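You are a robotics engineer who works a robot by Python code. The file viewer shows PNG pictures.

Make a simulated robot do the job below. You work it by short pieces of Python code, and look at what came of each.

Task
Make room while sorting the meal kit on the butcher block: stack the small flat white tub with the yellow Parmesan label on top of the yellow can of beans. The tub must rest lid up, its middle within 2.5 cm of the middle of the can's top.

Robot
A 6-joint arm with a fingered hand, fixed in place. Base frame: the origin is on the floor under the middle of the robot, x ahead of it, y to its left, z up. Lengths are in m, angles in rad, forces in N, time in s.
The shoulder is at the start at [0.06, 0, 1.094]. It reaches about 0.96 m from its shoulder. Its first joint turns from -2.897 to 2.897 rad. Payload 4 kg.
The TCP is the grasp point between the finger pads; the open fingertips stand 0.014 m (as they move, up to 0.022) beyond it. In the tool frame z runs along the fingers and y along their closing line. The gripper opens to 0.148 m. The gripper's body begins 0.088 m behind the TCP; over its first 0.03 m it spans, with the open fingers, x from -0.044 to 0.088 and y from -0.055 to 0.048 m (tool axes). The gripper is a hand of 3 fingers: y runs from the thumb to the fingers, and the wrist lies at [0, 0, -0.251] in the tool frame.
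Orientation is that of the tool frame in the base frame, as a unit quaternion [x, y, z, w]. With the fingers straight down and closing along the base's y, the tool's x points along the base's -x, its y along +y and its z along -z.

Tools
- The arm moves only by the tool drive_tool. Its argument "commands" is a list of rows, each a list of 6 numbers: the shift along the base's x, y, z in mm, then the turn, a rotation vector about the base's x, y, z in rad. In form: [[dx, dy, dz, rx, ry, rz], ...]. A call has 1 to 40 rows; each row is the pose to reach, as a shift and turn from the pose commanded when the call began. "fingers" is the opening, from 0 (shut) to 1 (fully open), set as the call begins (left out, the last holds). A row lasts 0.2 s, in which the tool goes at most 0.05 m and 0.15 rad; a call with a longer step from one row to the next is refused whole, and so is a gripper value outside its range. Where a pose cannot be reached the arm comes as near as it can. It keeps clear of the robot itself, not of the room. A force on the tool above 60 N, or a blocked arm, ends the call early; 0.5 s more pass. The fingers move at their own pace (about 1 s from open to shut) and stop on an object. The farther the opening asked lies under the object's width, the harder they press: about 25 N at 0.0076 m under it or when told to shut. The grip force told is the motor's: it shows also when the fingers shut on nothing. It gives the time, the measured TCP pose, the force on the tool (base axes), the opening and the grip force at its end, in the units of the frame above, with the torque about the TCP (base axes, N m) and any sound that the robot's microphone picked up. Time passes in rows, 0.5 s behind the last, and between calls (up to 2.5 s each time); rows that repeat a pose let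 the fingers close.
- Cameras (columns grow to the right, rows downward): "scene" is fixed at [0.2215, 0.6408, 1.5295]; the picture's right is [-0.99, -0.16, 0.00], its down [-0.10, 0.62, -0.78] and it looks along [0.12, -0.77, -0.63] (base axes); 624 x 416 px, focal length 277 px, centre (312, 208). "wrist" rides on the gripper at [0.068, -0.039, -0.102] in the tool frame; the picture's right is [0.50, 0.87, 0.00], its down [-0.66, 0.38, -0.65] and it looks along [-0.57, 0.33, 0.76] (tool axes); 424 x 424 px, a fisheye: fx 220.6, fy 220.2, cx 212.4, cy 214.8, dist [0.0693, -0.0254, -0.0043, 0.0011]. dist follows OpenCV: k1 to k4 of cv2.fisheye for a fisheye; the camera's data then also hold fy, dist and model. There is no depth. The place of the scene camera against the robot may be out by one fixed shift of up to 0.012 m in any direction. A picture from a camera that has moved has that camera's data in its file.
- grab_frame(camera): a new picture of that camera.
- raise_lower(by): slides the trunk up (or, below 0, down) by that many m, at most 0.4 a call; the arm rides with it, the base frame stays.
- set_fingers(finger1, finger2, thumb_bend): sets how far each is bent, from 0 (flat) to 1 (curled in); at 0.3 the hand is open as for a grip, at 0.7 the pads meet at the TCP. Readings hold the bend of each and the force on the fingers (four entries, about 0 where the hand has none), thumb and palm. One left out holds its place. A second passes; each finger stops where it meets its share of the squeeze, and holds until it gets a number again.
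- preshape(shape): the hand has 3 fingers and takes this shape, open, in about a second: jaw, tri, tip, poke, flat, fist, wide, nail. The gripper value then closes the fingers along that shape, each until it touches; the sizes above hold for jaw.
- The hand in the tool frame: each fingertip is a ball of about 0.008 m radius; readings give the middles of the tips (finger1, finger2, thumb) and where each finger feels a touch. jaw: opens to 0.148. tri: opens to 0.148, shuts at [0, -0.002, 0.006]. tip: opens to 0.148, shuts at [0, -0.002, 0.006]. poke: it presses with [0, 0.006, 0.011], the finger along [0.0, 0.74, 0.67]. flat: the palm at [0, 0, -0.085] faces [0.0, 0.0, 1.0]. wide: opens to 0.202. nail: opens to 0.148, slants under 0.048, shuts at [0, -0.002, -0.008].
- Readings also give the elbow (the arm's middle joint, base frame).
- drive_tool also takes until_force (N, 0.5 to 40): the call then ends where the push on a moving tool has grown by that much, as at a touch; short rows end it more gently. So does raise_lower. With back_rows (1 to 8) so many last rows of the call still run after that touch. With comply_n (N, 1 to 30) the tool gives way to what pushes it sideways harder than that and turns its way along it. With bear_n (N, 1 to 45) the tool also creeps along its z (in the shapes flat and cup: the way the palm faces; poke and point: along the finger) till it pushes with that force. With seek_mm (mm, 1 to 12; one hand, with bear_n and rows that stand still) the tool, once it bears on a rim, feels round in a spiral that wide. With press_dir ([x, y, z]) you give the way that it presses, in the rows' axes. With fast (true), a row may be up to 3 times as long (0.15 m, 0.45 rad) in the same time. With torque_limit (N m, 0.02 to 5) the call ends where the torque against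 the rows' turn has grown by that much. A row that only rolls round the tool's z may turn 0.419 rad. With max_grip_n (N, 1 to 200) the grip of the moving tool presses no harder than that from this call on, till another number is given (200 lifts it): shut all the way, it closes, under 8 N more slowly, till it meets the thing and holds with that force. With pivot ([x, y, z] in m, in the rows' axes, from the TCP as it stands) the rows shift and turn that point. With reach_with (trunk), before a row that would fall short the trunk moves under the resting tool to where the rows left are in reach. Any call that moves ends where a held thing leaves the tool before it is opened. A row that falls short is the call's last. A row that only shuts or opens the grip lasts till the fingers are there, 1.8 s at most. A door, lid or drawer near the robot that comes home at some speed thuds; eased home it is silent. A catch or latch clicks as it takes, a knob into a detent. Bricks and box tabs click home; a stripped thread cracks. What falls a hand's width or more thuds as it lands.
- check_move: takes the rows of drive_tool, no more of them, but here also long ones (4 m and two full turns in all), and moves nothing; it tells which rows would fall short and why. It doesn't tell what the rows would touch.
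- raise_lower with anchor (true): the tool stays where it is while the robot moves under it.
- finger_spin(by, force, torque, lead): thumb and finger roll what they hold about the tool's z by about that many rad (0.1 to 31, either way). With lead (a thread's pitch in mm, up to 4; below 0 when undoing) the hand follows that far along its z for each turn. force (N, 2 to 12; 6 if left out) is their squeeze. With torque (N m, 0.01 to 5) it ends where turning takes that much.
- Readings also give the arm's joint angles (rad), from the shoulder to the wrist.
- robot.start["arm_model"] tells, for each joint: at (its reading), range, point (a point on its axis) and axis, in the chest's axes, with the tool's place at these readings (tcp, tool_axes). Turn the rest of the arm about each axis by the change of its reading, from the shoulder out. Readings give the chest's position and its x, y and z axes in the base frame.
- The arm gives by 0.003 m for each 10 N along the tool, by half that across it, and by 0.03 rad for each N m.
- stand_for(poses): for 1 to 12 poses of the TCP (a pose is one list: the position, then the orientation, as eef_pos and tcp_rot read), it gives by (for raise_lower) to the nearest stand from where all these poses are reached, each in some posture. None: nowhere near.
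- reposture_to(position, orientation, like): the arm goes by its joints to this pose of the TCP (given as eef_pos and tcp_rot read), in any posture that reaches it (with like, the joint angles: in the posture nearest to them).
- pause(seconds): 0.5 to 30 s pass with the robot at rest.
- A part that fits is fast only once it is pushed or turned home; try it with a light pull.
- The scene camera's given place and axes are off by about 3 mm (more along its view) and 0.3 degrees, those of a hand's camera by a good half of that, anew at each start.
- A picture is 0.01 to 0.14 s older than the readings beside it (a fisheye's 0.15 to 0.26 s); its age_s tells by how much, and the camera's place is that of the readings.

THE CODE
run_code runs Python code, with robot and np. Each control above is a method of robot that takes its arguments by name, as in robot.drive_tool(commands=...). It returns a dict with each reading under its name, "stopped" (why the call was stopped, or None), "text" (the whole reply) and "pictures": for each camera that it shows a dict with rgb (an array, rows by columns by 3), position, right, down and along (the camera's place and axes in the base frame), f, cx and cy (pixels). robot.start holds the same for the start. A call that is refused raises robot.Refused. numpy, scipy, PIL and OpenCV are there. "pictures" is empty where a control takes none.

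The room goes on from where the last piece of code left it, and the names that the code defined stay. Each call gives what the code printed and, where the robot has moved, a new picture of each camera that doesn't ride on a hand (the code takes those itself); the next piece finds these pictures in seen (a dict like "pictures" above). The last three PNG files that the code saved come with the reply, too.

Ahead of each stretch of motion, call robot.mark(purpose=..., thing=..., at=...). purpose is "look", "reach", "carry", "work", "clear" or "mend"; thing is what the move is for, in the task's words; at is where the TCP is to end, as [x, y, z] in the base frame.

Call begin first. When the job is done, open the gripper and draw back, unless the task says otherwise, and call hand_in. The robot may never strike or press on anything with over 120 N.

Request:
begin()

```text
The code runs in /workdir/runs/start0.
t: 0.0
eef_pos: [0.3199, 0.2247, 1.2507]
tcp_rot: [0.0, 1.0, 0.0, 0.0]
wrist_force: [-0.1, -0.6, 0.1]
ft_torque: [0.0, 0.01, 0.02]
width: 0.1483
grip_force: 0.1
shape: jaw
bend: [0.3, 0.3, 0.3]
finger forces: [0.0, 0.1, 0.1, 0.1, 0.0, 0.0]
fingertips: [[0.0707, 0.0409, 0.006], [-0.0716, 0.0412, 0.0067], [0.0002, -0.0818, 0.006]]
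joint angles: [-0.712, -0.019, 0.0, 1.662, -0.567, 1.812, -1.426]
elbow: [0.0817, 0.0206, 1.4867]
trunk travel left (down, up): [-0.525, 0.065]
chest position: [-0.0003, 0.0006, 1.0951]
chest axes: [[1.0, -0.0002, 0.0002], [0.0002, 1.0, -0.0007], [-0.0002, 0.0007, 1.0]]
at 0 s; pictures: scene
```

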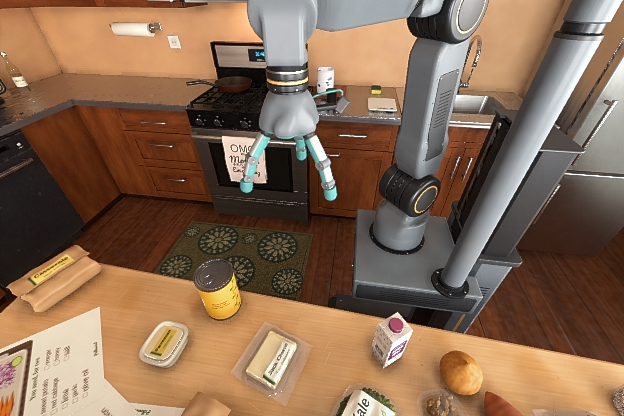

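```python
from PIL import Image
import json
print({k:v for k,v in robot.start.items() if k not in('pictures','text')})
s=robot.grab_frame(camera='scene'); w=robot.grab_frame(camera='wrist')
ps=s['pictures']['scene']; pw=w['pictures']['wrist']
for p in (ps,pw): print({k:v for k,v in p.items() if k!='rgb'})
Image.fromarray(ps['rgb']).crop((110,230,330,416)).resize((1320,1116),Image.LANCZOS).save('crop.png')
Image.fromarray(pw['rgb']).resize((1060,1060),Image.LANCZOS).save('wrist.png')
Image.fromarray(ps['rgb']).resize((1560,1040),Image.LANCZOS).save('scene.png')
```

```text
{'stopped': None, 't': 0.0, 'eef_pos': [0.3199, 0.2247, 1.2507], 'tcp_rot': [0.0, 1.0, 0.0, 0.0], 'wrist_force': [-0.1, -0.6, 0.1], 'ft_torque': [0.0, 0.01, 0.02], 'width': 0.1483, 'grip_force': 0.1, 'shape': 'jaw', 'bend': [0.3, 0.3, 0.3], 'finger forces': [0.0, 0.1, 0.1, 0.1, 0.0, 0.0], 'fingertips': [[0.0707, 0.0409, 0.006], [-0.0716, 0.0412, 0.0067], [0.0002, -0.0818, 0.006]], 'joint angles': [-0.712, -0.019, 0.0, 1.662, -0.567, 1.812, -1.426], 'elbow': [0.0817, 0.0206, 1.4867], 'trunk travel left (down, up)': [-0.525, 0.065], 'chest position': [-0.0003, 0.0006, 1.0951], 'chest axes': [[1.0, -0.0002, 0.0002], [0.0002, 1.0, -0.0007], [-0.0002, 0.0007, 1.0]], 'arm_model': {'at': [-0.7114, -0.01937, 0.0, 1.66103, -0.56653, 1.81113, -1.42576], 'range': [[-2.86234, 2.86234], [-1.46608, 2.05949], [0.0, 0.0], [0.03491, 2.56563], [-2.86234, 2.86234], [-2.86234, 2.86234], [-3.00197, 3.00197]], 'point': [[0.0601, -0.0007, -0.1655], [0.0602, -0.0008, 0.0005], [0.0585, -0.0024, 0.1181], [0.083, 0.0185, 0.3933], [0.1604, 0.0852, 0.4238], [0.3206, 0.2234, 0.4088], [0.3206, 0.2235, 0.3388]], 'axis': [[-0.0002, 0.0007, -1.0], [-0.6529, 0.7574, 0.0007], [0.0, 0.0, 0.0], [-0.6529, 0.7574, 0.0007], [0.7555, 0.6513, -0.0705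], [-0.1242, 0.858, -0.4984], [-0.0002, 0.002, -1.0]], 'slides': [False, False, False, False, False, False, False], 'tcp': [0.3206, 0.2239, 0.1581], 'tool_axes': [[-1.0, 0.0012, 0.0002], [0.0012, 1.0, 0.002], [-0.0002, 0.002, -1.0]]}}
{'position': array([0.2215, 0.6408, 1.5295]), 'right': array([-0.9876, -0.157 ,  0.    ]), 'down': array([-0.099 ,  0.6225, -0.7764]), 'along': array([ 0.1219, -0.7667, -0.6303]), 'f': 277.3, 'cx': 312.0, 'cy': 208.0, 'age_s': 0.088}
{'position': array([0.2527, 0.1856, 1.3538]), 'right': array([-5.002e-01,  8.659e-01, -5.000e-04]), 'down': array([0.6543, 0.3783, 0.6548]), 'along': array([ 0.5672,  0.3272, -0.7558]), 'f': 220.6, 'cx': 212.4, 'cy': 214.8, 'fy': 220.2, 'dist': array([ 0.0693, -0.0254, -0.0043,  0.0011]), 'model': 'fisheye', 'age_s': 0.209}
at 0 s; pictures: crop.png, wrist.png, scene.png
```

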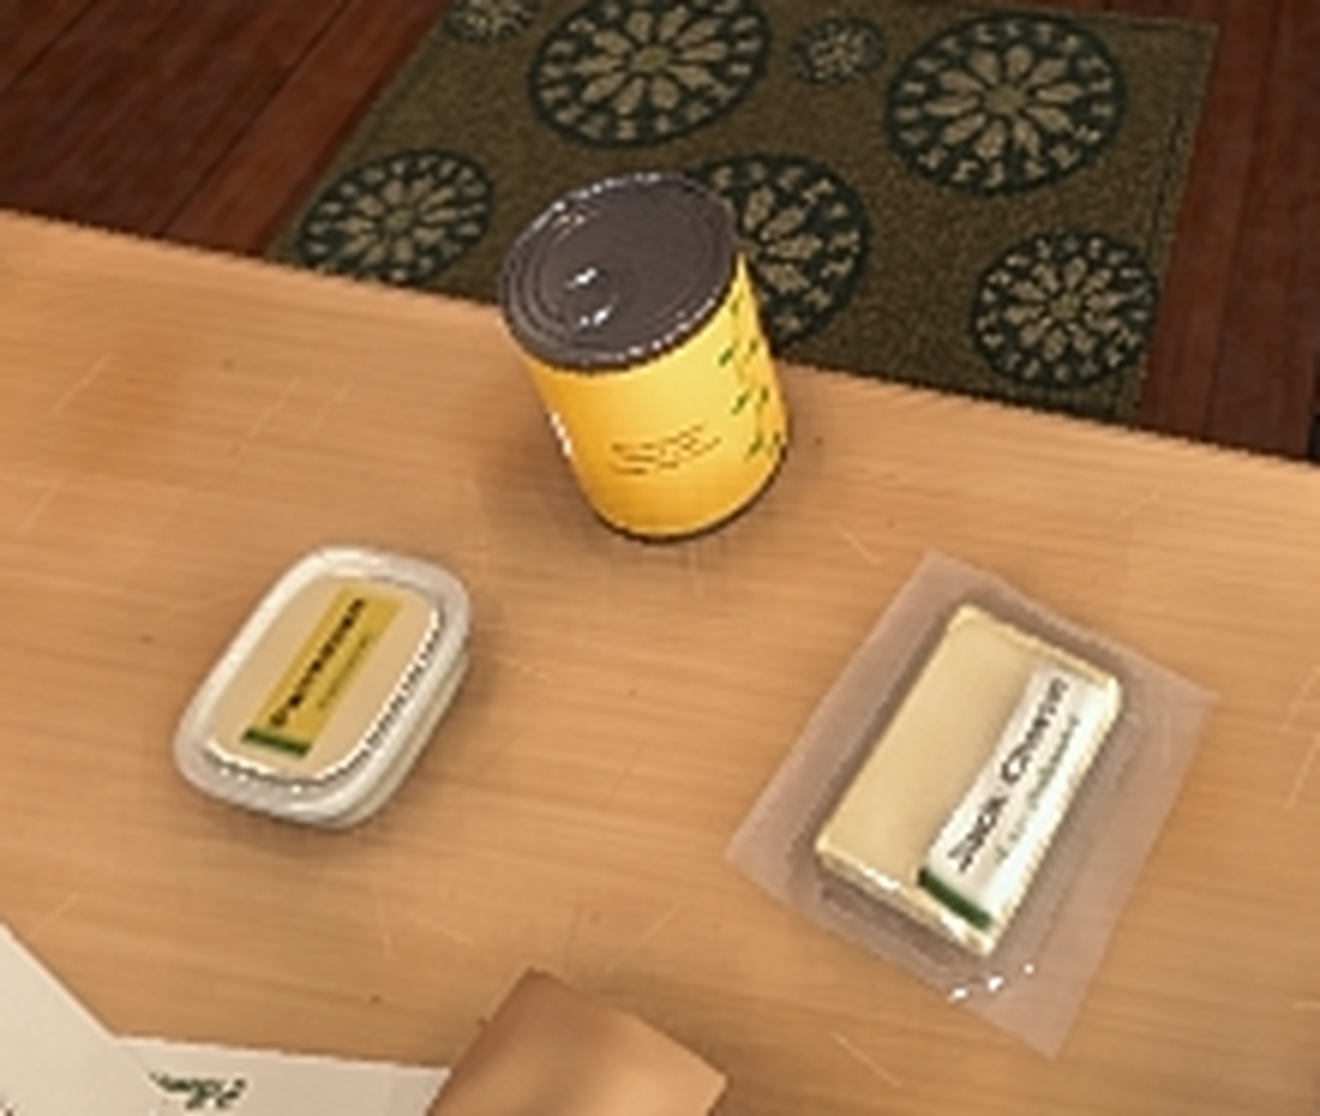

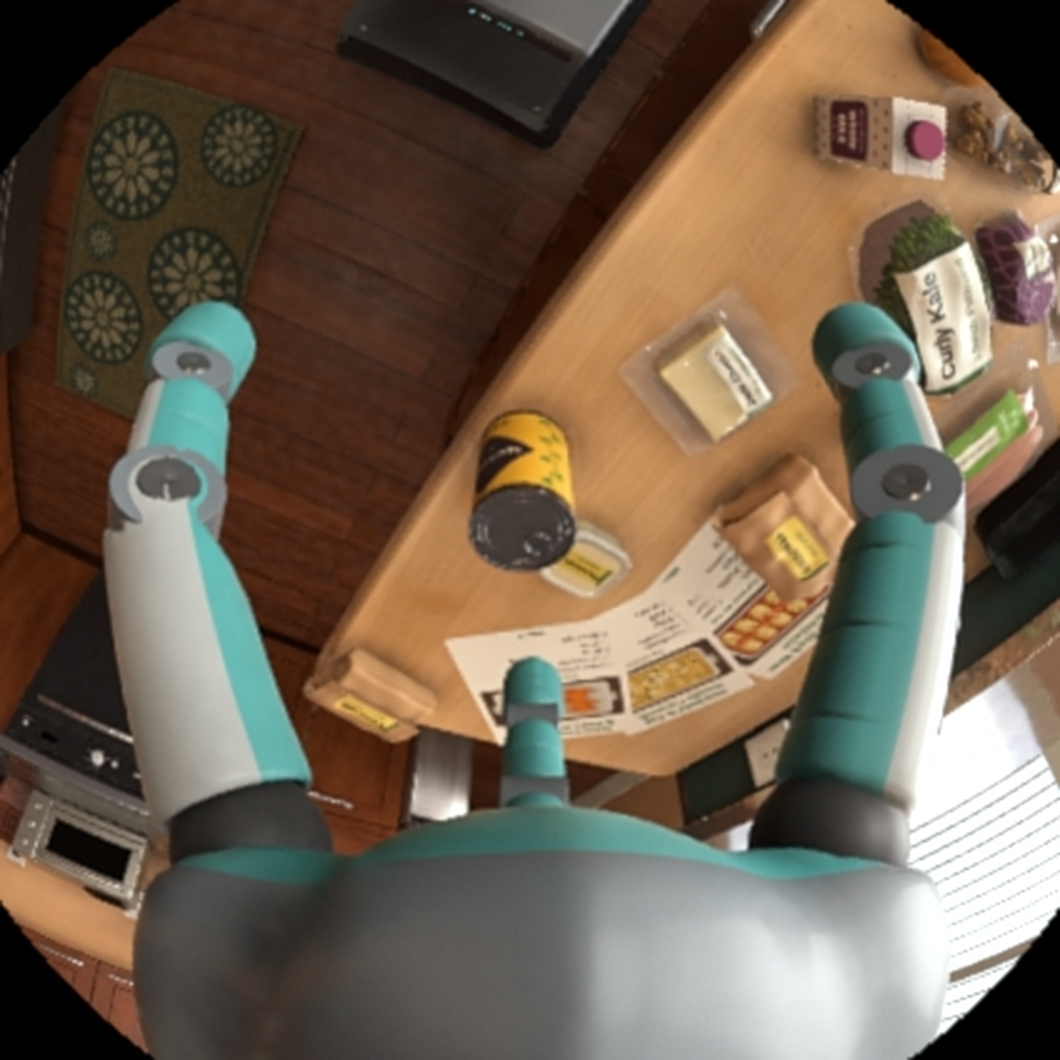

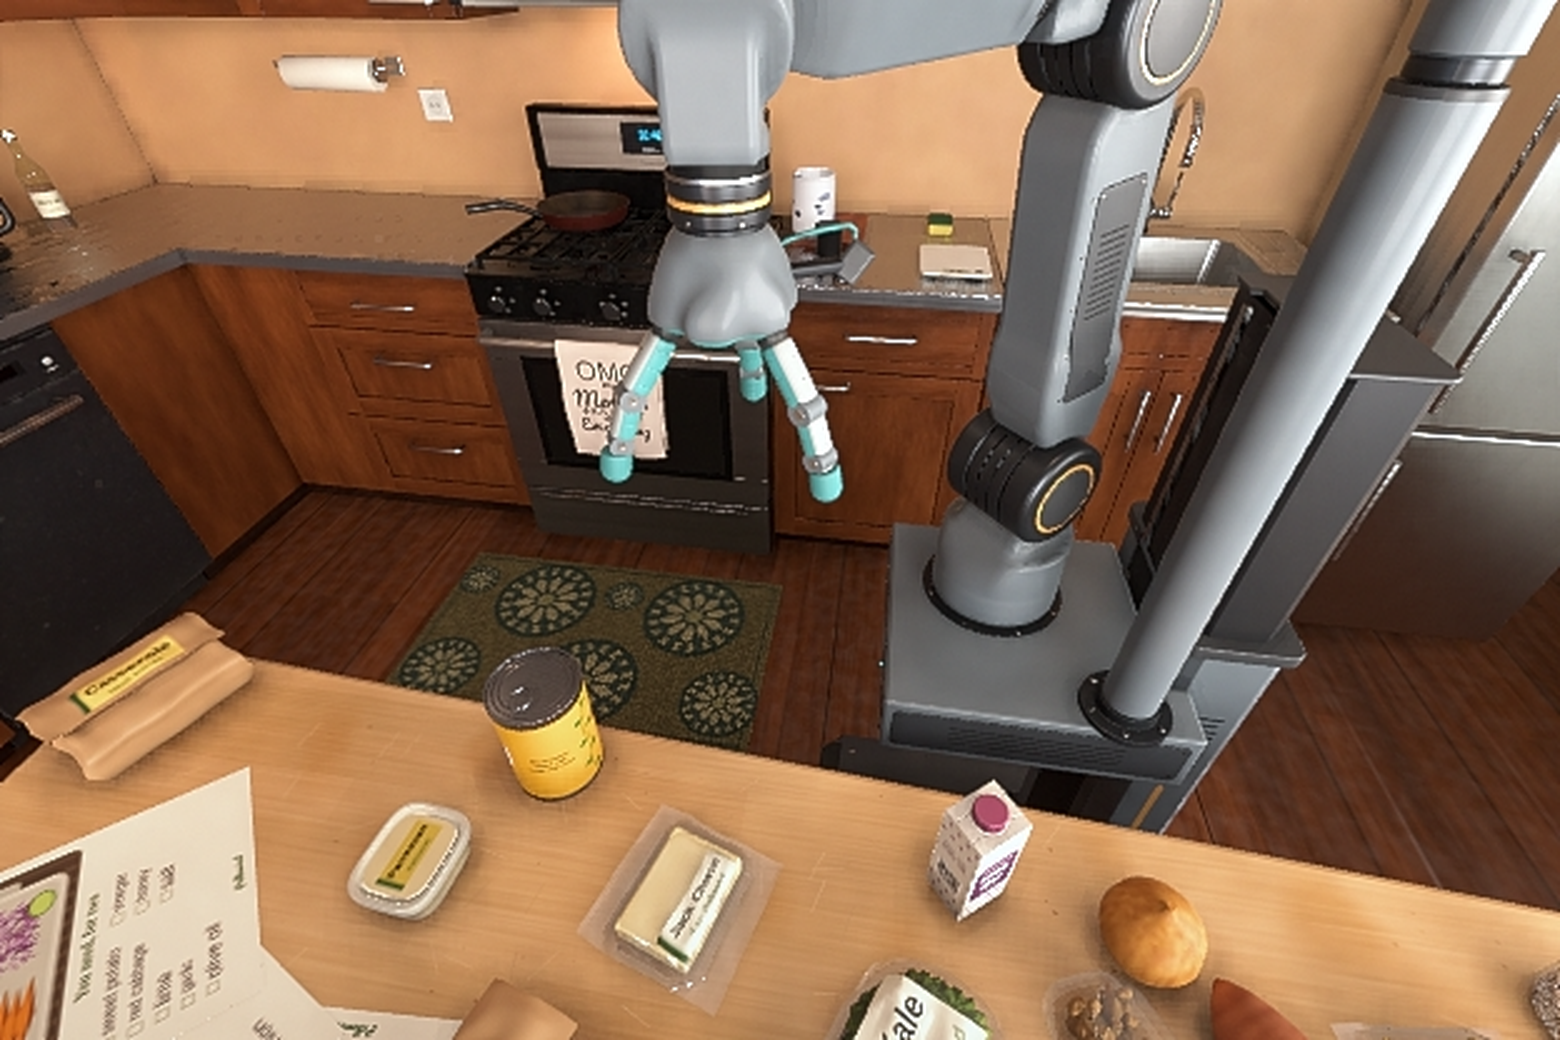

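```python
import cv2
from PIL import ImageDraw
def ray(p,u,v):
    if p.get('model')=='fisheye':
        K=np.array([[p['f'],0,p['cx']],[0,p['fy'],p['cy']],[0,0,1.]])
        x,y=cv2.fisheye.undistortPoints(np.array([[[u,v]]],float),K,np.array(p['dist'],float))[0,0]
    else:
        x,y=(u-p['cx'])/p['f'],(v-p['cy'])/p['f']
    d=x*np.array(p['right'])+y*np.array(p['down'])+np.array(p['along'])
    return np.array(p['position']),d/np.linalg.norm(d)
def proj(p,P):
    P=np.atleast_2d(P)-np.array(p['position'])
    c=np.stack([P@p['right'],P@p['down'],P@p['along']],1)
    if p.get('model')=='fisheye':
        r=np.hypot(c[:,0],c[:,1]); th=np.arctan2(r,c[:,2]); k=p['dist']
        td=th*(1+k[0]*th**2+k[1]*th**4+k[2]*th**6+k[3]*th**8)
        return np.stack([p['cx']+p['f']*td*c[:,0]/r,p['cy']+p['fy']*td*c[:,1]/r],1)
    return np.stack([p['cx']+p['f']*c[:,0]/c[:,2],p['cy']+p['f']*c[:,1]/c[:,2]],1)
def tri(*obs):
    A=np.zeros((3,3));b=np.zeros(3);rs=[ray(*o) for o in obs]
    for o,d in rs:
        M=np.eye(3)-np.outer(d,d);A+=M;b+=M@o
    X=np.linalg.solve(A,b)
    return X,[np.linalg.norm(np.cross(X-o,d)) for o,d in rs]
def onz(p,u,v,z):
    o,d=ray(p,u,v); return o+d*(z-o[2])/d[2]
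def crop(p,box,sc,name,pts=None,grid=10):
    im=Image.fromarray(p['rgb']).crop(box).resize(((box[2]-box[0])*sc,(box[3]-box[1])*sc),Image.BICUBIC)
    d=ImageDraw.Draw(im)
    if grid:
        for x in range((box[0]//grid+1)*grid,box[2],grid):
            X=(x-box[0]+.5)*sc; d.line([X,0,X,8],fill='cyan'); d.text((X+2,8),str(x),fill='cyan')
        for y in range((box[1]//grid+1)*grid,box[3],grid):
            Y=(y-box[1]+.5)*sc; d.line([0,Y,8,Y],fill='cyan'); d.text((10,Y-4),str(y),fill='cyan')
    if pts is not None:
        for u,v in pts:
            X=(u-box[0]+.5)*sc;Y=(v-box[1]+.5)*sc; d.ellipse([X-1.5,Y-1.5,X+1.5,Y+1.5],fill='red')
    im.save(name)
crop(pw,(175,150,275,250),11,'a.png')
crop(ps,(130,250,250,375),9,'b.png')
print('can top',tri((ps,213.3,274.8),(pw,209,210.5)))
print('milk cap',tri((ps,395.5,324.5),(pw,370,55.5)))
print('paper corner',tri((ps,99,307),(pw,177.5,255.5)))
```

```text
can top (array([0.48423776, 0.30952517, 1.04380222]), [np.float64(0.003922871869144969), np.float64(0.003922871869144833)])
milk cap (array([0.11365088, 0.36220209, 1.04598493]), [np.float64(0.0018781298403807525), np.float64(0.0018781298403807367)])
paper corner (array([0.7787219 , 0.36093639, 0.92619904]), [np.float64(0.0034873557745918856), np.float64(0.0034873557745919107)])
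at 0 s; pictures: a.png, b.png
```

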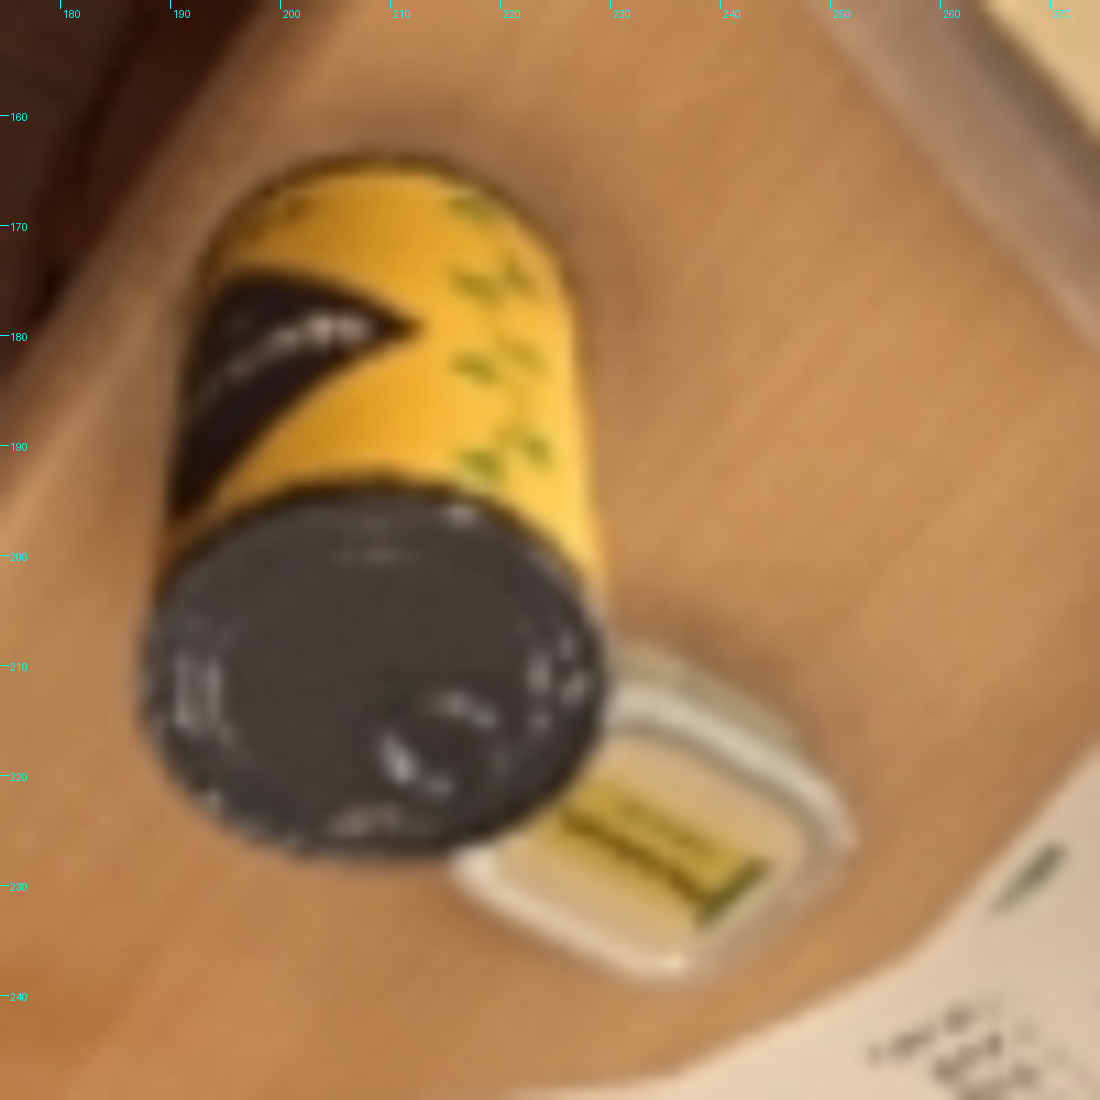

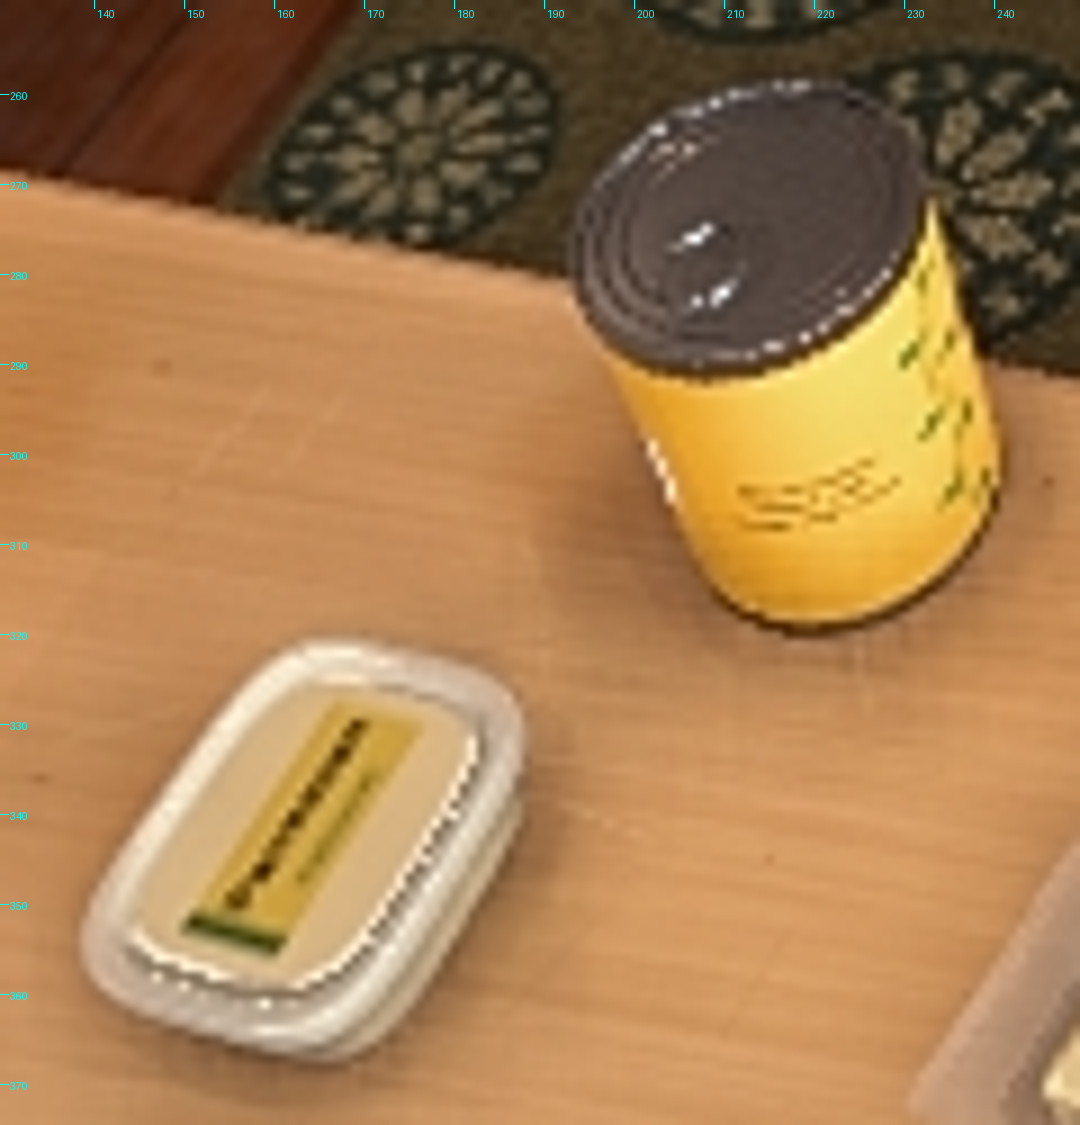

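```python
from scipy.spatial.transform import Rotation as Rot
R0=Rot.from_quat(robot.start['tcp_rot']); P0=np.array(robot.start['eef_pos'])
tips=P0+R0.apply(np.array(robot.start['fingertips']))
print(tips, proj(ps,tips), proj(pw,tips))
crop(ps,(230,130,350,210),10,'a.png',proj(ps,tips))
crop(pw,(0,0,424,424),3,'b.png',proj(pw,tips),grid=20)
print('green',tri((ps,155.3,353.2),(pw,241,230.7)))
print('green a',tri((ps,149.6,353),(pw,238.3,234)))
print('green b',tri((ps,160,355.6),(pw,244.7,228.5)))
print('can top',tri((ps,213,274.8),(pw,208.5,210.5)))
```

```text
[[0.2492 0.2656 1.2447]
 [0.3915 0.2659 1.244 ]
 [0.3197 0.1429 1.2447]] [[330.59259635 199.05101638]
 [250.05740526 191.78440065]
 [302.89952618 160.32762108]] [[340.35904475 136.69314241]
 [212.58318179 271.52387817]
 [ 85.31111456 135.99346906]]
green (array([0.56404847, 0.44776593, 0.95777994]), [np.float64(0.0032988745322578028), np.float64(0.003298874532257778)])
green a (array([0.57679943, 0.44876531, 0.95728515]), [np.float64(0.0024035784032003255), np.float64(0.0024035784032001204)])
green b (array([0.55186746, 0.4507335 , 0.95875829]), [np.float64(0.0030983869063715194), np.float64(0.0030983869063714456)])
can top (array([0.48532217, 0.30906006, 1.04296558]), [np.float64(0.003931433646364963), np.float64(0.00393143364636504)])
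at 0 s; pictures: a.png, b.png
```

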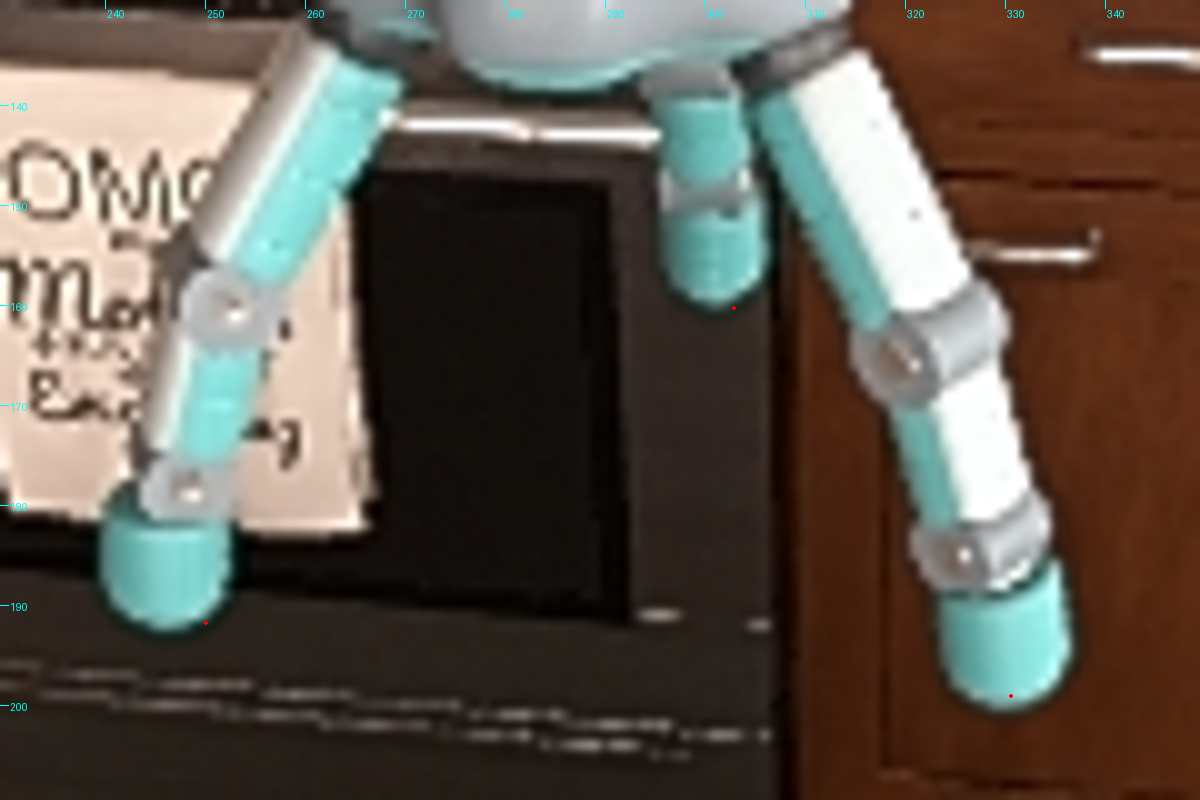

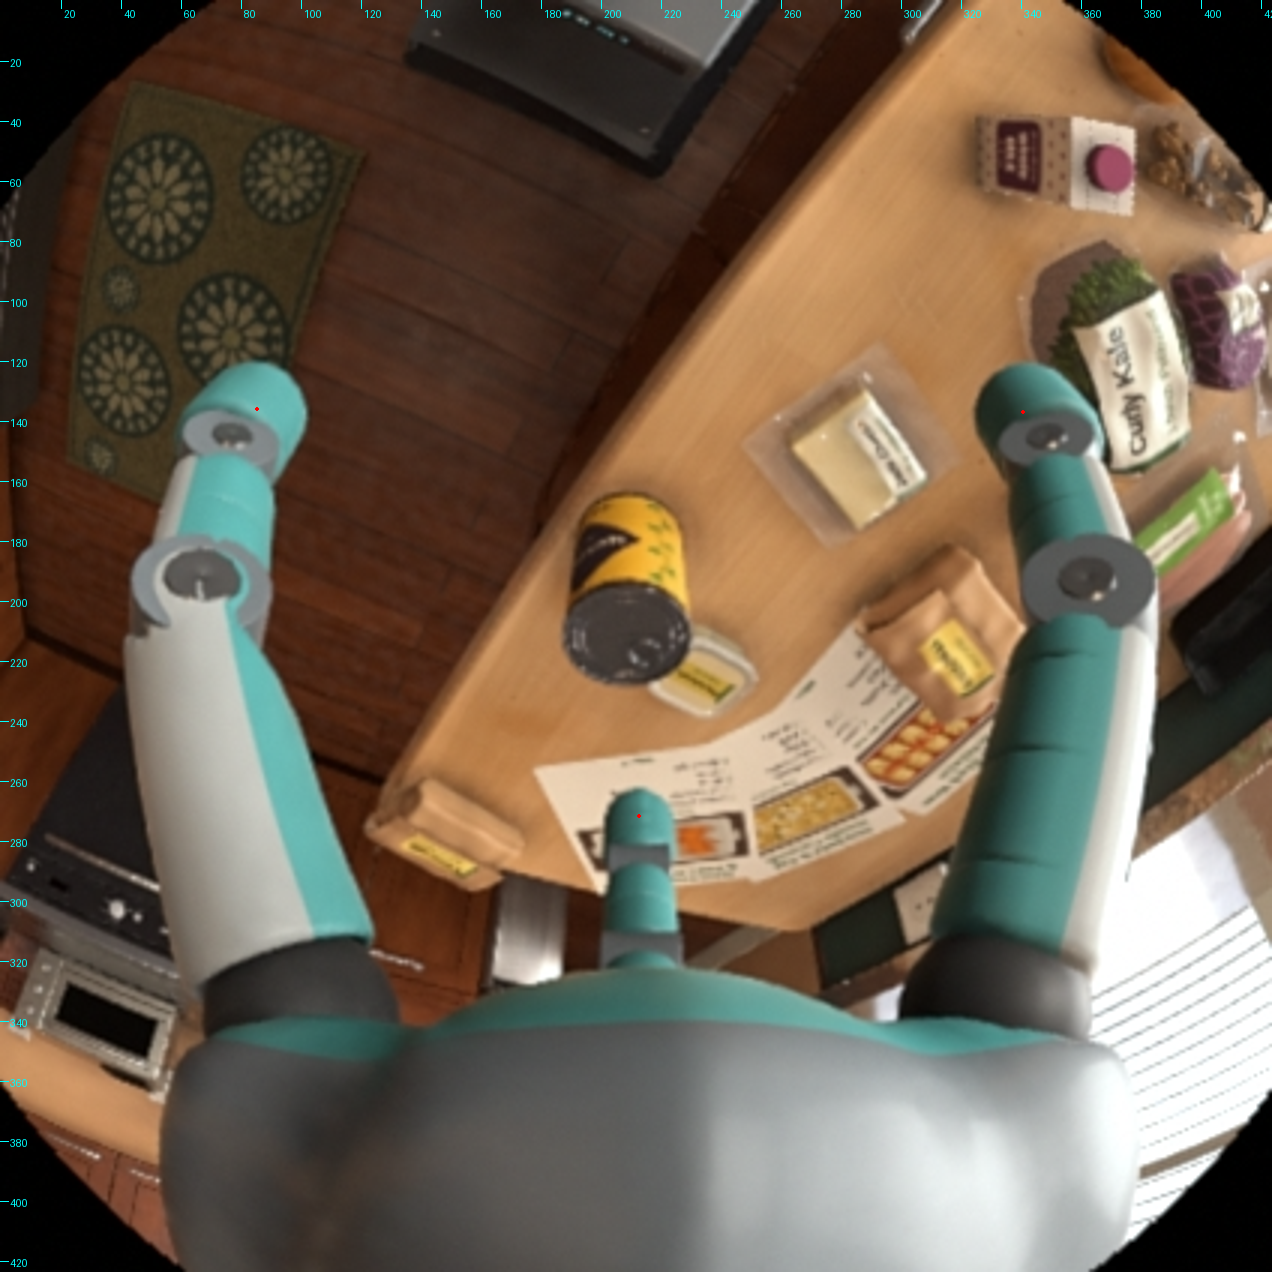

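```python
from scipy.optimize import least_squares
pairs=[((213,274.8),(208.5,210.5)),((395.5,324.3),(369.7,55.6)),((99,307),(177.7,255.5)),((155.3,353.2),(241,230.7)),
       ((264.8,321.3),(247,147.3)),((311.5,345.3),(292.3,113.7)),((231,372),(277,182.5)),((285.7,405.7),(320,141))]
tp=[(330,194.6),(246.1,186.8),(300.9,155.7)]
def adj(p,x):
    q=dict(p);q['position']=p['position']+x[:3];r=Rot.from_rotvec(x[3:6])
    for k in('right','down','along'):q[k]=r.apply(p[k])
    return q
def res(x):
    a=adj(ps,x[:6]);b=adj(pw,x[6:12]);r=[]
    for (s_,w_) in pairs:
        X,_=tri((a,*s_),(b,*w_)); r+=list((proj(a,X)[0]-s_)/.7)+list((proj(b,X)[0]-w_)/.7)
    r+=list(((proj(a,tips)-np.array(tp))/1.).ravel())
    r+=list(x[:3]/.008)+list(x[3:6]/.004)+list(x[6:9]/.0015)+list(x[9:]/.003)
    return np.array(r)
o=least_squares(res,np.zeros(12),loss='soft_l1');print(o.x.round(4),res(o.x).round(1))
psA=adj(ps,o.x[:6]);pwA=adj(pw,o.x[6:]);xs=o.x[:6]
for s_,w_ in pairs: print(tri((psA,*s_),(pwA,*w_)))
crop(ps,(220,310,330,416),10,'a.png');crop(pw,(235,100,335,200),10,'b.png')
```

```text
[-0.0019 -0.0066 -0.0144  0.0001 -0.001  -0.0002 -0.0004 -0.0001  0.0002
  0.0001  0.0011 -0.0001] [ 0.1  0.1 -0.1  0.2 -0.5  0.1  0.4 -0.5 -0.3 -0.2  0.1 -0.2 -0.2 -0.1
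  0.1 -0.1 -0.   0.   0.  -0.  -0.9 -0.1  0.5 -0.8  0.   0.  -0.   0.
  7.1  1.  -3.2  4.8 -0.5 -0.2  0.6  0.3  0.4 -0.1 -0.2 -0.8 -1.8  0.
 -0.3 -0.  -0.3 -0.1  0.1  0.   0.4 -0. ]
(array([0.48105368, 0.30924324, 1.04144878]), [np.float64(0.0002302893155280256), np.float64(0.00023028931552804494)])
(array([0.11405092, 0.36265949, 1.04492407]), [np.float64(0.000685347030946441), np.float64(0.0006853470309464985)])
(array([0.76741222, 0.35976697, 0.92889282]), [np.float64(0.0006233255323717093), np.float64(0.0006233255323718546)])
(array([0.55706621, 0.44545839, 0.95978376]), [np.float64(0.00026115684184236363), np.float64(0.00026115684184240364)])
(array([0.37308982, 0.33676946, 0.93486117]), [np.float64(7.649938678199811e-05), np.float64(7.649938678208412e-05)])
(array([0.26423245, 0.37163895, 0.93346007]), [np.float64(0.0012601293432100392), np.float64(0.0012601293432100682)])
(array([0.40771898, 0.44617152, 0.9343282 ]), [np.float64(6.230731252355434e-05), np.float64(6.23073125235199e-05)])
(array([0.28495989, 0.47672654, 0.91145281]), [np.float64(0.009149434090328932), np.float64(0.009149434090328886)])
at 0 s; pictures: a.png, b.png
```

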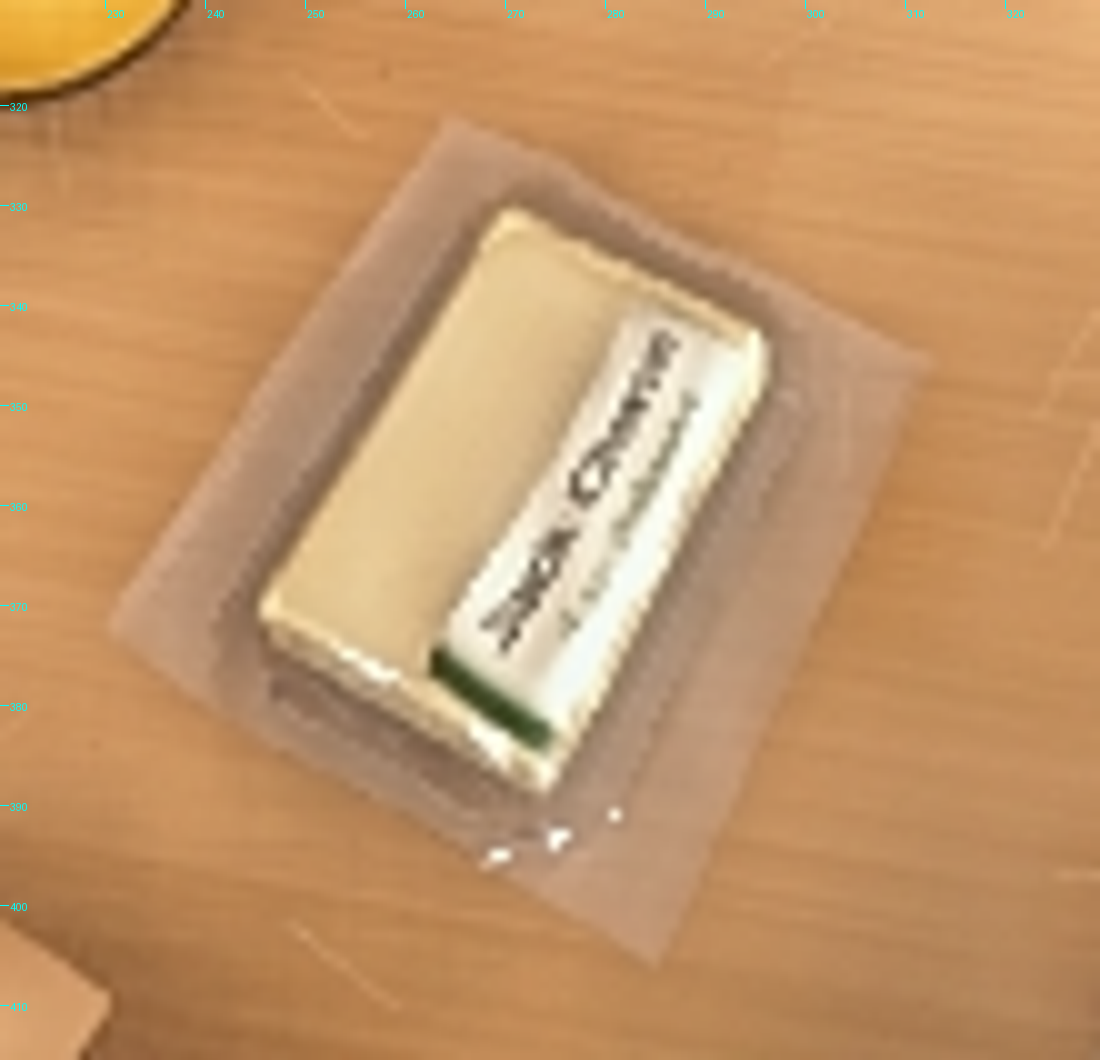

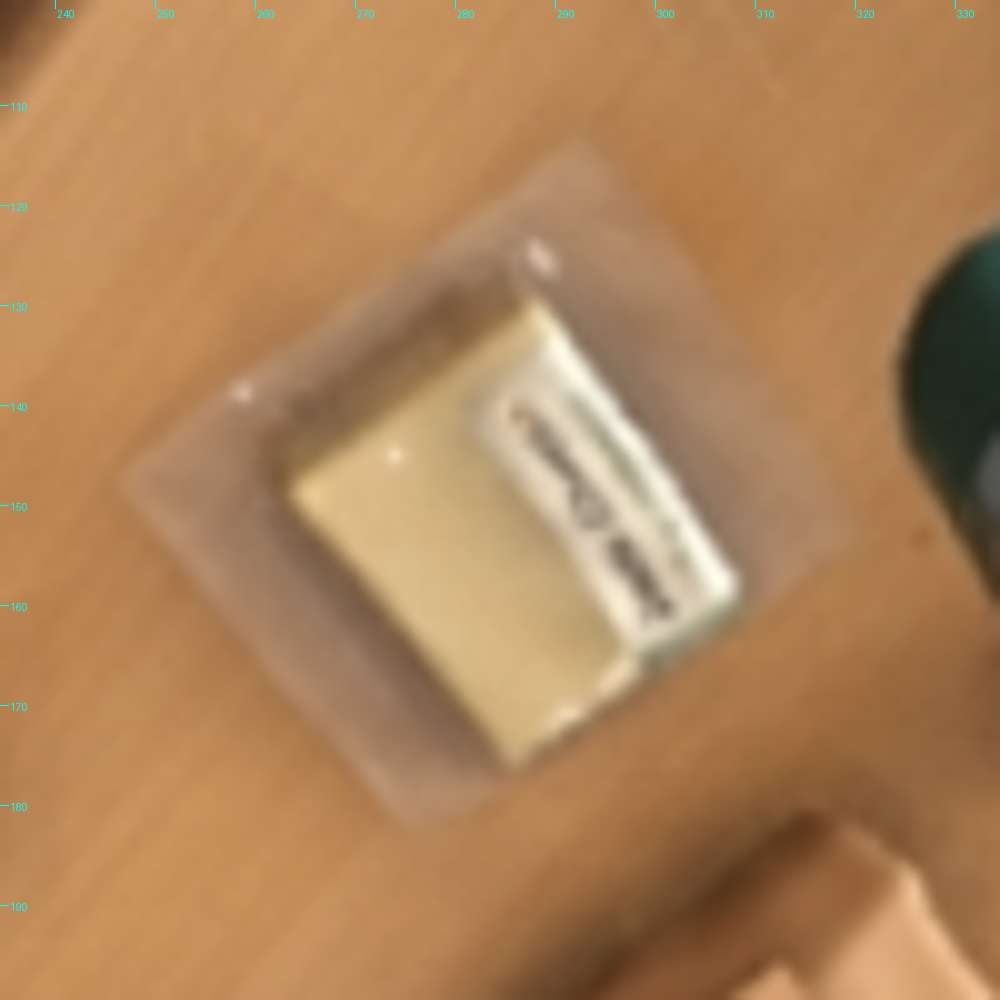

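```python
pairs[4]=((264.8,321),(246.3,147.7));pairs[5]=((312,345.2),(292.8,112.7));pairs[6]=((230,372),(276.3,183.3));pairs[7]=((285,406.2),(320.7,152.8))
o=least_squares(res,np.zeros(12),loss='soft_l1');print(o.x.round(4),res(o.x).round(1))
psA=adj(ps,o.x[:6]);pwA=adj(pw,o.x[6:]);xs=o.x[:6]
for s_,w_ in pairs: print(tri((psA,*s_),(pwA,*w_))[0].round(4))
def rr(cx,cy,z,yaw,a,b,r,n=12):
    # a: half-length along yaw, b: half-width
    pts=[]
    for k,(sx,sy) in enumerate([(1,1),(-1,1),(-1,-1),(1,-1)]):
        for t in np.linspace(k*np.pi/2,(k+1)*np.pi/2,n):
            pts.append([sx*(a-r)+r*np.cos(t),sy*(b-r)+r*np.sin(t)])
    pts=np.array(pts+[pts[0]]);c,s=np.cos(yaw),np.sin(yaw)
    return np.c_[cx+c*pts[:,0]-s*pts[:,1],cy+s*pts[:,0]+c*pts[:,1],np.full(len(pts),z)]
def circ(cx,cy,z,r,n=60):
    t=np.linspace(0,2*np.pi,n);return np.c_[cx+r*np.cos(t),cy+r*np.sin(t),np.full(n,z)]
def dpoly(q,poly):
    out=[]
    a=poly[:-1];b=poly[1:];ab=b-a;L=(ab**2).sum(1)+1e-12
    for p in q:
        t=np.clip(((p-a)*ab).sum(1)/L,0,1);out.append(np.linalg.norm(a+ab*t[:,None]-p,axis=1).min())
    return np.array(out)
def px(pts,box,sc): return np.array(pts,float)/sc+np.array(box[:2])-.5
tubS=px([(330,639),(280,654),(200,748),(120,862),(80,935),(100,990),(180,1028),(280,1054),(360,1030),(440,920),(510,795),(527,735),(495,680),(420,655)],(130,250),9)
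tubW=px([(452,868),(520,920),(600,962),(670,984),(730,962),(800,905),(857,835),(820,785),(740,728),(660,688),(620,688)],(175,150),11)
def rt(x): 
    P=rr(*x);return np.r_[dpoly(tubS,proj(psA,P)),dpoly(tubW,proj(pwA,P))]
ot=least_squares(rt,[.55,.42,.96,np.pi/2,.047,.035,.018]);print('tub',ot.x.round(4),rt(ot.x).round(1))
canS=px([(572,260),(600,180),(680,112),(790,80),(880,105),(926,180),(900,270),(820,340),(710,372),(620,350)],(130,250),9)
canW=px([(137,680),(170,575),(260,503),(380,477),(500,505),(580,580),(610,680),(570,785),(480,846),(370,866),(250,838),(170,770)],(175,150),11)
canSb=px([(720,600),(760,626),(810,636),(880,620),(950,575),(993,515)],(130,250),9)
canWb=px([(215,235),(280,178),(380,150),(470,168),(545,225)],(175,150),11)
def rc(x):
    T=circ(x[0],x[1],x[2],x[3]);B=circ(x[0],x[1],x[4],x[3])
    return np.r_[dpoly(canS,proj(psA,T)),dpoly(canW,proj(pwA,T)),dpoly(canSb,proj(psA,B)),dpoly(canWb,proj(pwA,B))]
oc=least_squares(rc,[.481,.309,1.041,.038,.93]);print('can',oc.x.round(4),rc(oc.x).round(1))
M=np.r_[rr(*ot.x),circ(*oc.x[:4]),circ(oc.x[0],oc.x[1],oc.x[4],oc.x[3])]
crop(pw,(175,150,275,250),11,'a.png',proj(pwA,M))
crop(ps,(130,250,250,375),9,'b.png',proj(psA,M))
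```

```text
[-0.0012 -0.0072 -0.0149  0.0002 -0.0011 -0.0013 -0.0007 -0.0001  0.0002
 -0.      0.0013  0.0006] [ 0.3  0.2 -0.2  0.3 -0.2  0.1  0.1 -0.2 -0.2 -0.1  0.1 -0.1  0.1  0.1
 -0.   0.  -0.2 -0.   0.1 -0.2 -0.2  0.   0.1 -0.2  0.1  0.1 -0.1  0.1
 -0.1  0.   0.1 -0.1 -0.3 -0.3  0.6  0.4  0.4 -0.2 -0.1 -0.9 -1.9  0.
 -0.3 -0.3 -0.5 -0.1  0.2 -0.   0.4  0.2]
[0.4806 0.3092 1.0419]
[0.1142 0.3625 1.0451]
[0.7659 0.3596 0.9301]
[0.5564 0.4451 0.9606]
[0.3737 0.3359 0.9354]
[0.2626 0.3711 0.9338]
[0.4098 0.446  0.9347]
[0.2933 0.4831 0.9325]
tub [0.5531 0.4216 0.9582 1.4718 0.0416 0.0375 0.0208] [0.3 0.6 0.1 0.3 0.2 0.6 0.3 0.4 1.1 0.7 0.  0.6 0.2 0.3 0.2 0.2 0.3 0.3
 0.2 0.1 0.4 0.9 0.1 0.1 0.3]
can [0.4798 0.3091 1.0458 0.0404 0.9349] [0.4 0.  0.2 0.4 0.3 0.7 0.2 0.1 0.3 0.  0.5 0.3 0.3 0.8 0.7 0.3 0.7 0.
 0.4 0.6 0.5 0.1 0.3 0.1 0.2 0.1 0.2 0.4 0.3 0.  0.4 0.4 0.1]
at 0 s; pictures: a.png, b.png
```

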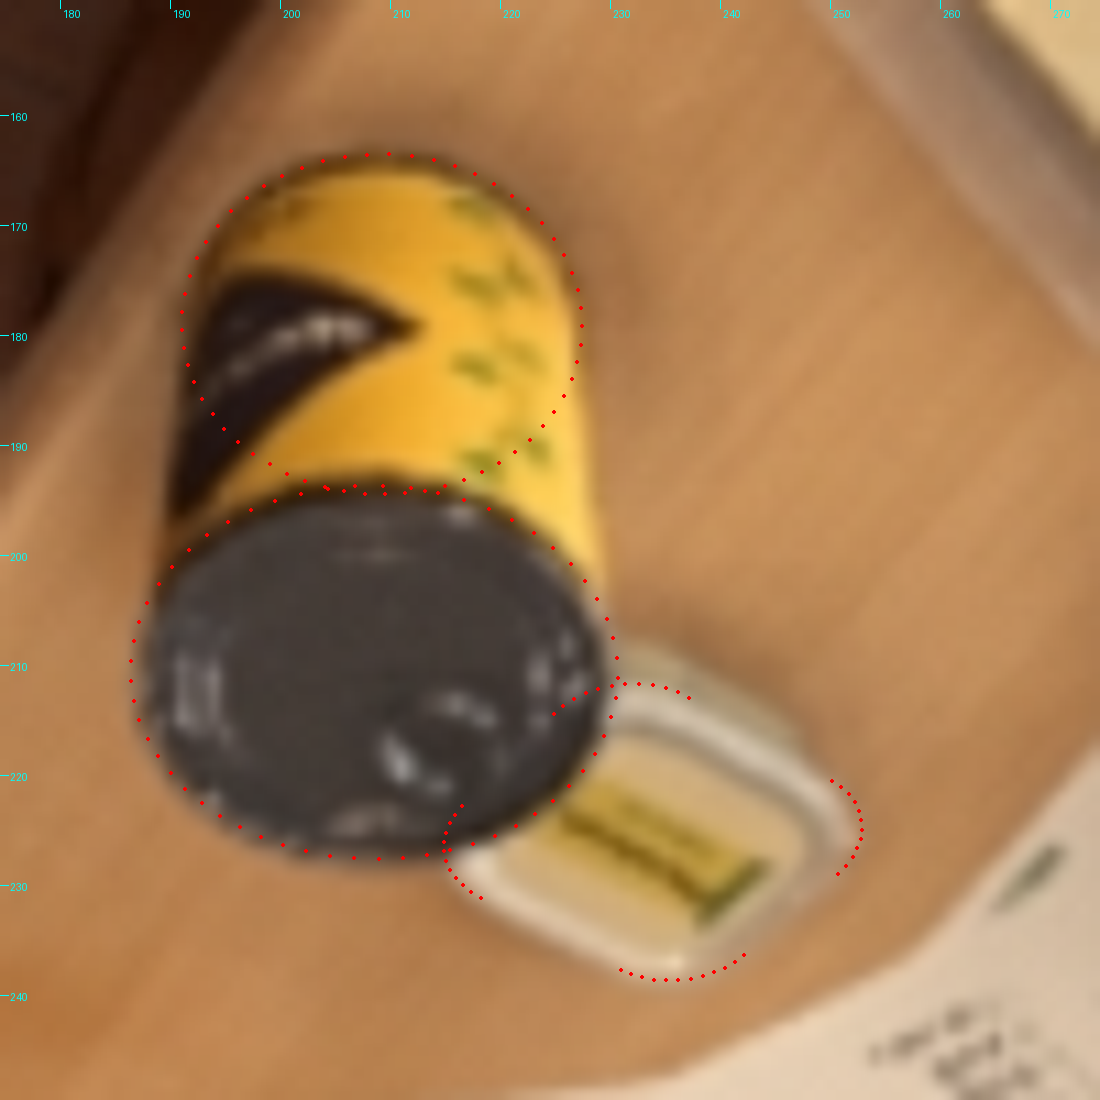

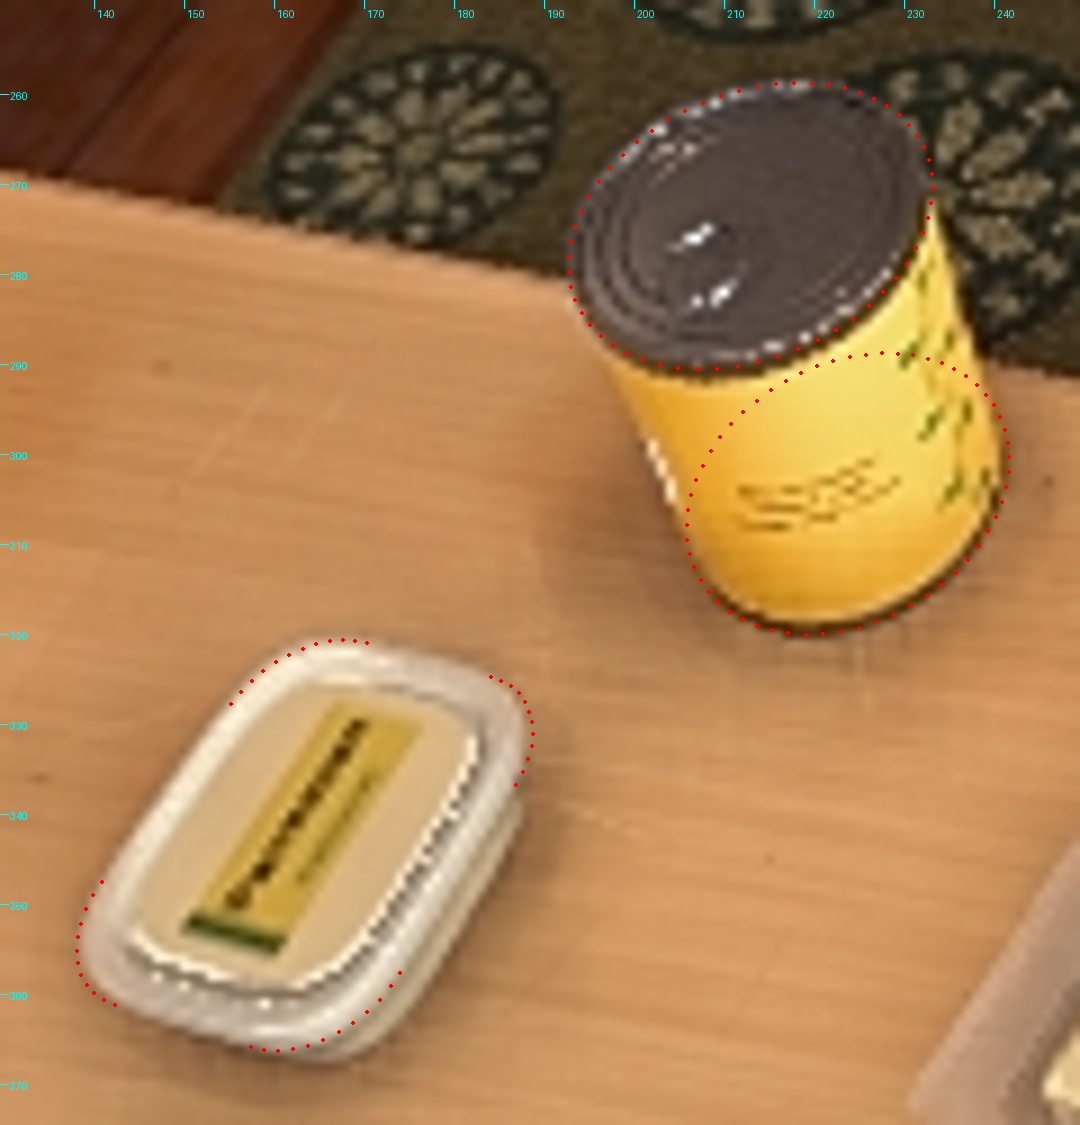

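```python
def bez(ctrl,t):
    c=np.array(ctrl,float)
    while len(c)>1:c=c[:-1]*(1-t)+c[1:]*t
    return c[0]
def path(ctrl,n,rv=(0,0,0),rot_end=1.0):
    ts=np.linspace(0,1,400);P=np.array([bez(ctrl,t) for t in ts]);L=np.r_[0,np.cumsum(np.linalg.norm(np.diff(P,axis=0),axis=1))]
    rows=[]
    for i in range(1,n+1):
        u=i/n;e=.5-.5*np.cos(np.pi*u);er=.5-.5*np.cos(np.pi*min(1,u/rot_end))
        p=bez(ctrl,np.interp(e*L[-1],L,ts))-np.array(ctrl[0])
        rows.append([float(v) for v in list(p*1000)+list(np.array(rv)*er)])
    return rows
def show(r): print({k:r[k] for k in r if k not in('pictures','text','chest axes')})
yaw=-(np.pi-1.4718)
H=np.array([.553,.4216,1.06])
rows=path([P0,[.45,.34,1.25],[H[0],H[1],1.19],H],19,(0,0,yaw))
d=np.diff(np.r_[np.zeros((1,6)),rows],axis=0);print(np.linalg.norm(d[:,:3],axis=1).max(),np.abs(d[:,5]).max())
print(robot.check_move(commands=rows)['text'])
ex=rows+[[*((np.array(p)-P0)*1000),0,0,yaw] for p in ([.553,.4216,.955],[.553,.4216,1.1],[.48,.309,1.1],[.48,.309,1.065],[.48,.309,1.2])]
print(robot.check_move(commands=ex)['text'])
```

```text
33.196426002860015 0.1378903844079541
every row is in reach
fingertips at the last pose, as now bent (base frame): [[0.601, 0.488, 1.055], [0.587, 0.347, 1.055], [0.472, 0.43, 1.055]]
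every row is in reach
fingertips at the last pose, as now bent (base frame): [[0.528, 0.376, 1.195], [0.514, 0.234, 1.195], [0.399, 0.317, 1.195]]
at 0 s; pictures: scene
```

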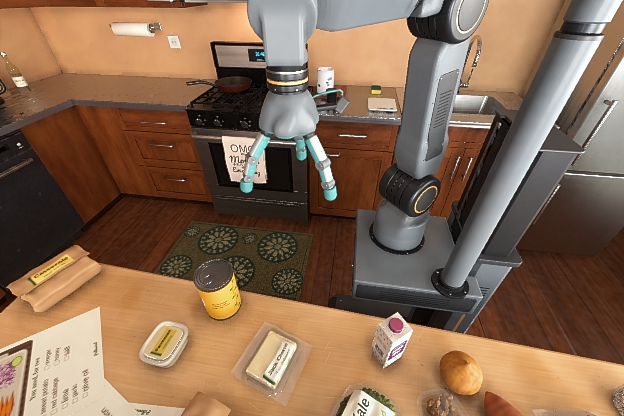

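```python
H=np.array([.553,.4216,1.045])
rows=path([P0,[.45,.34,1.25],[H[0],H[1],1.2],H],19,(0,0,yaw),rot_end=.95)
robot.mark(purpose='reach',thing='small flat white tub with the yellow Parmesan label',at=H.tolist())
r=robot.drive_tool(commands=rows,fingers=.88);show(r);cmd=H.copy()
w1=robot.grab_frame(camera='wrist')['pictures']['wrist']
crop(w1,(0,0,424,424),3,'a.png',proj(w1,M),grid=20)
```

```text
{'stopped': None, 't': 4.6, 'eef_pos': [0.5539, 0.4223, 1.0444], 'tcp_rot': [0.742, 0.67, -0.002, 0.001], 'wrist_force': [0.0, 0.4, -0.1], 'ft_torque': [-0.01, 0.0, 0.0], 'width': 0.1303, 'grip_force': 0.0, 'shape': 'jaw', 'bend': [0.35, 0.35, 0.35], 'finger forces': [0.1, 0.0, 0.0, 0.1, 0.0, 0.1], 'fingertips': [[0.0629, 0.036, 0.006], [-0.0631, 0.0361, 0.0059], [-0.0008, -0.0729, 0.0063]], 'joint angles': [-0.707, 0.918, 0.0, 0.791, -0.531, 1.724, 0.281], 'elbow': [0.3124, 0.217, 1.3011], "joints allow a turn about the tool's z of": [2.618, -3.142], 'trunk travel left (down, up)': [-0.525, 0.065], 'chest position': [0.0003, 0.0006, 1.0938]}
at 5 s; pictures: scene, a.png
```

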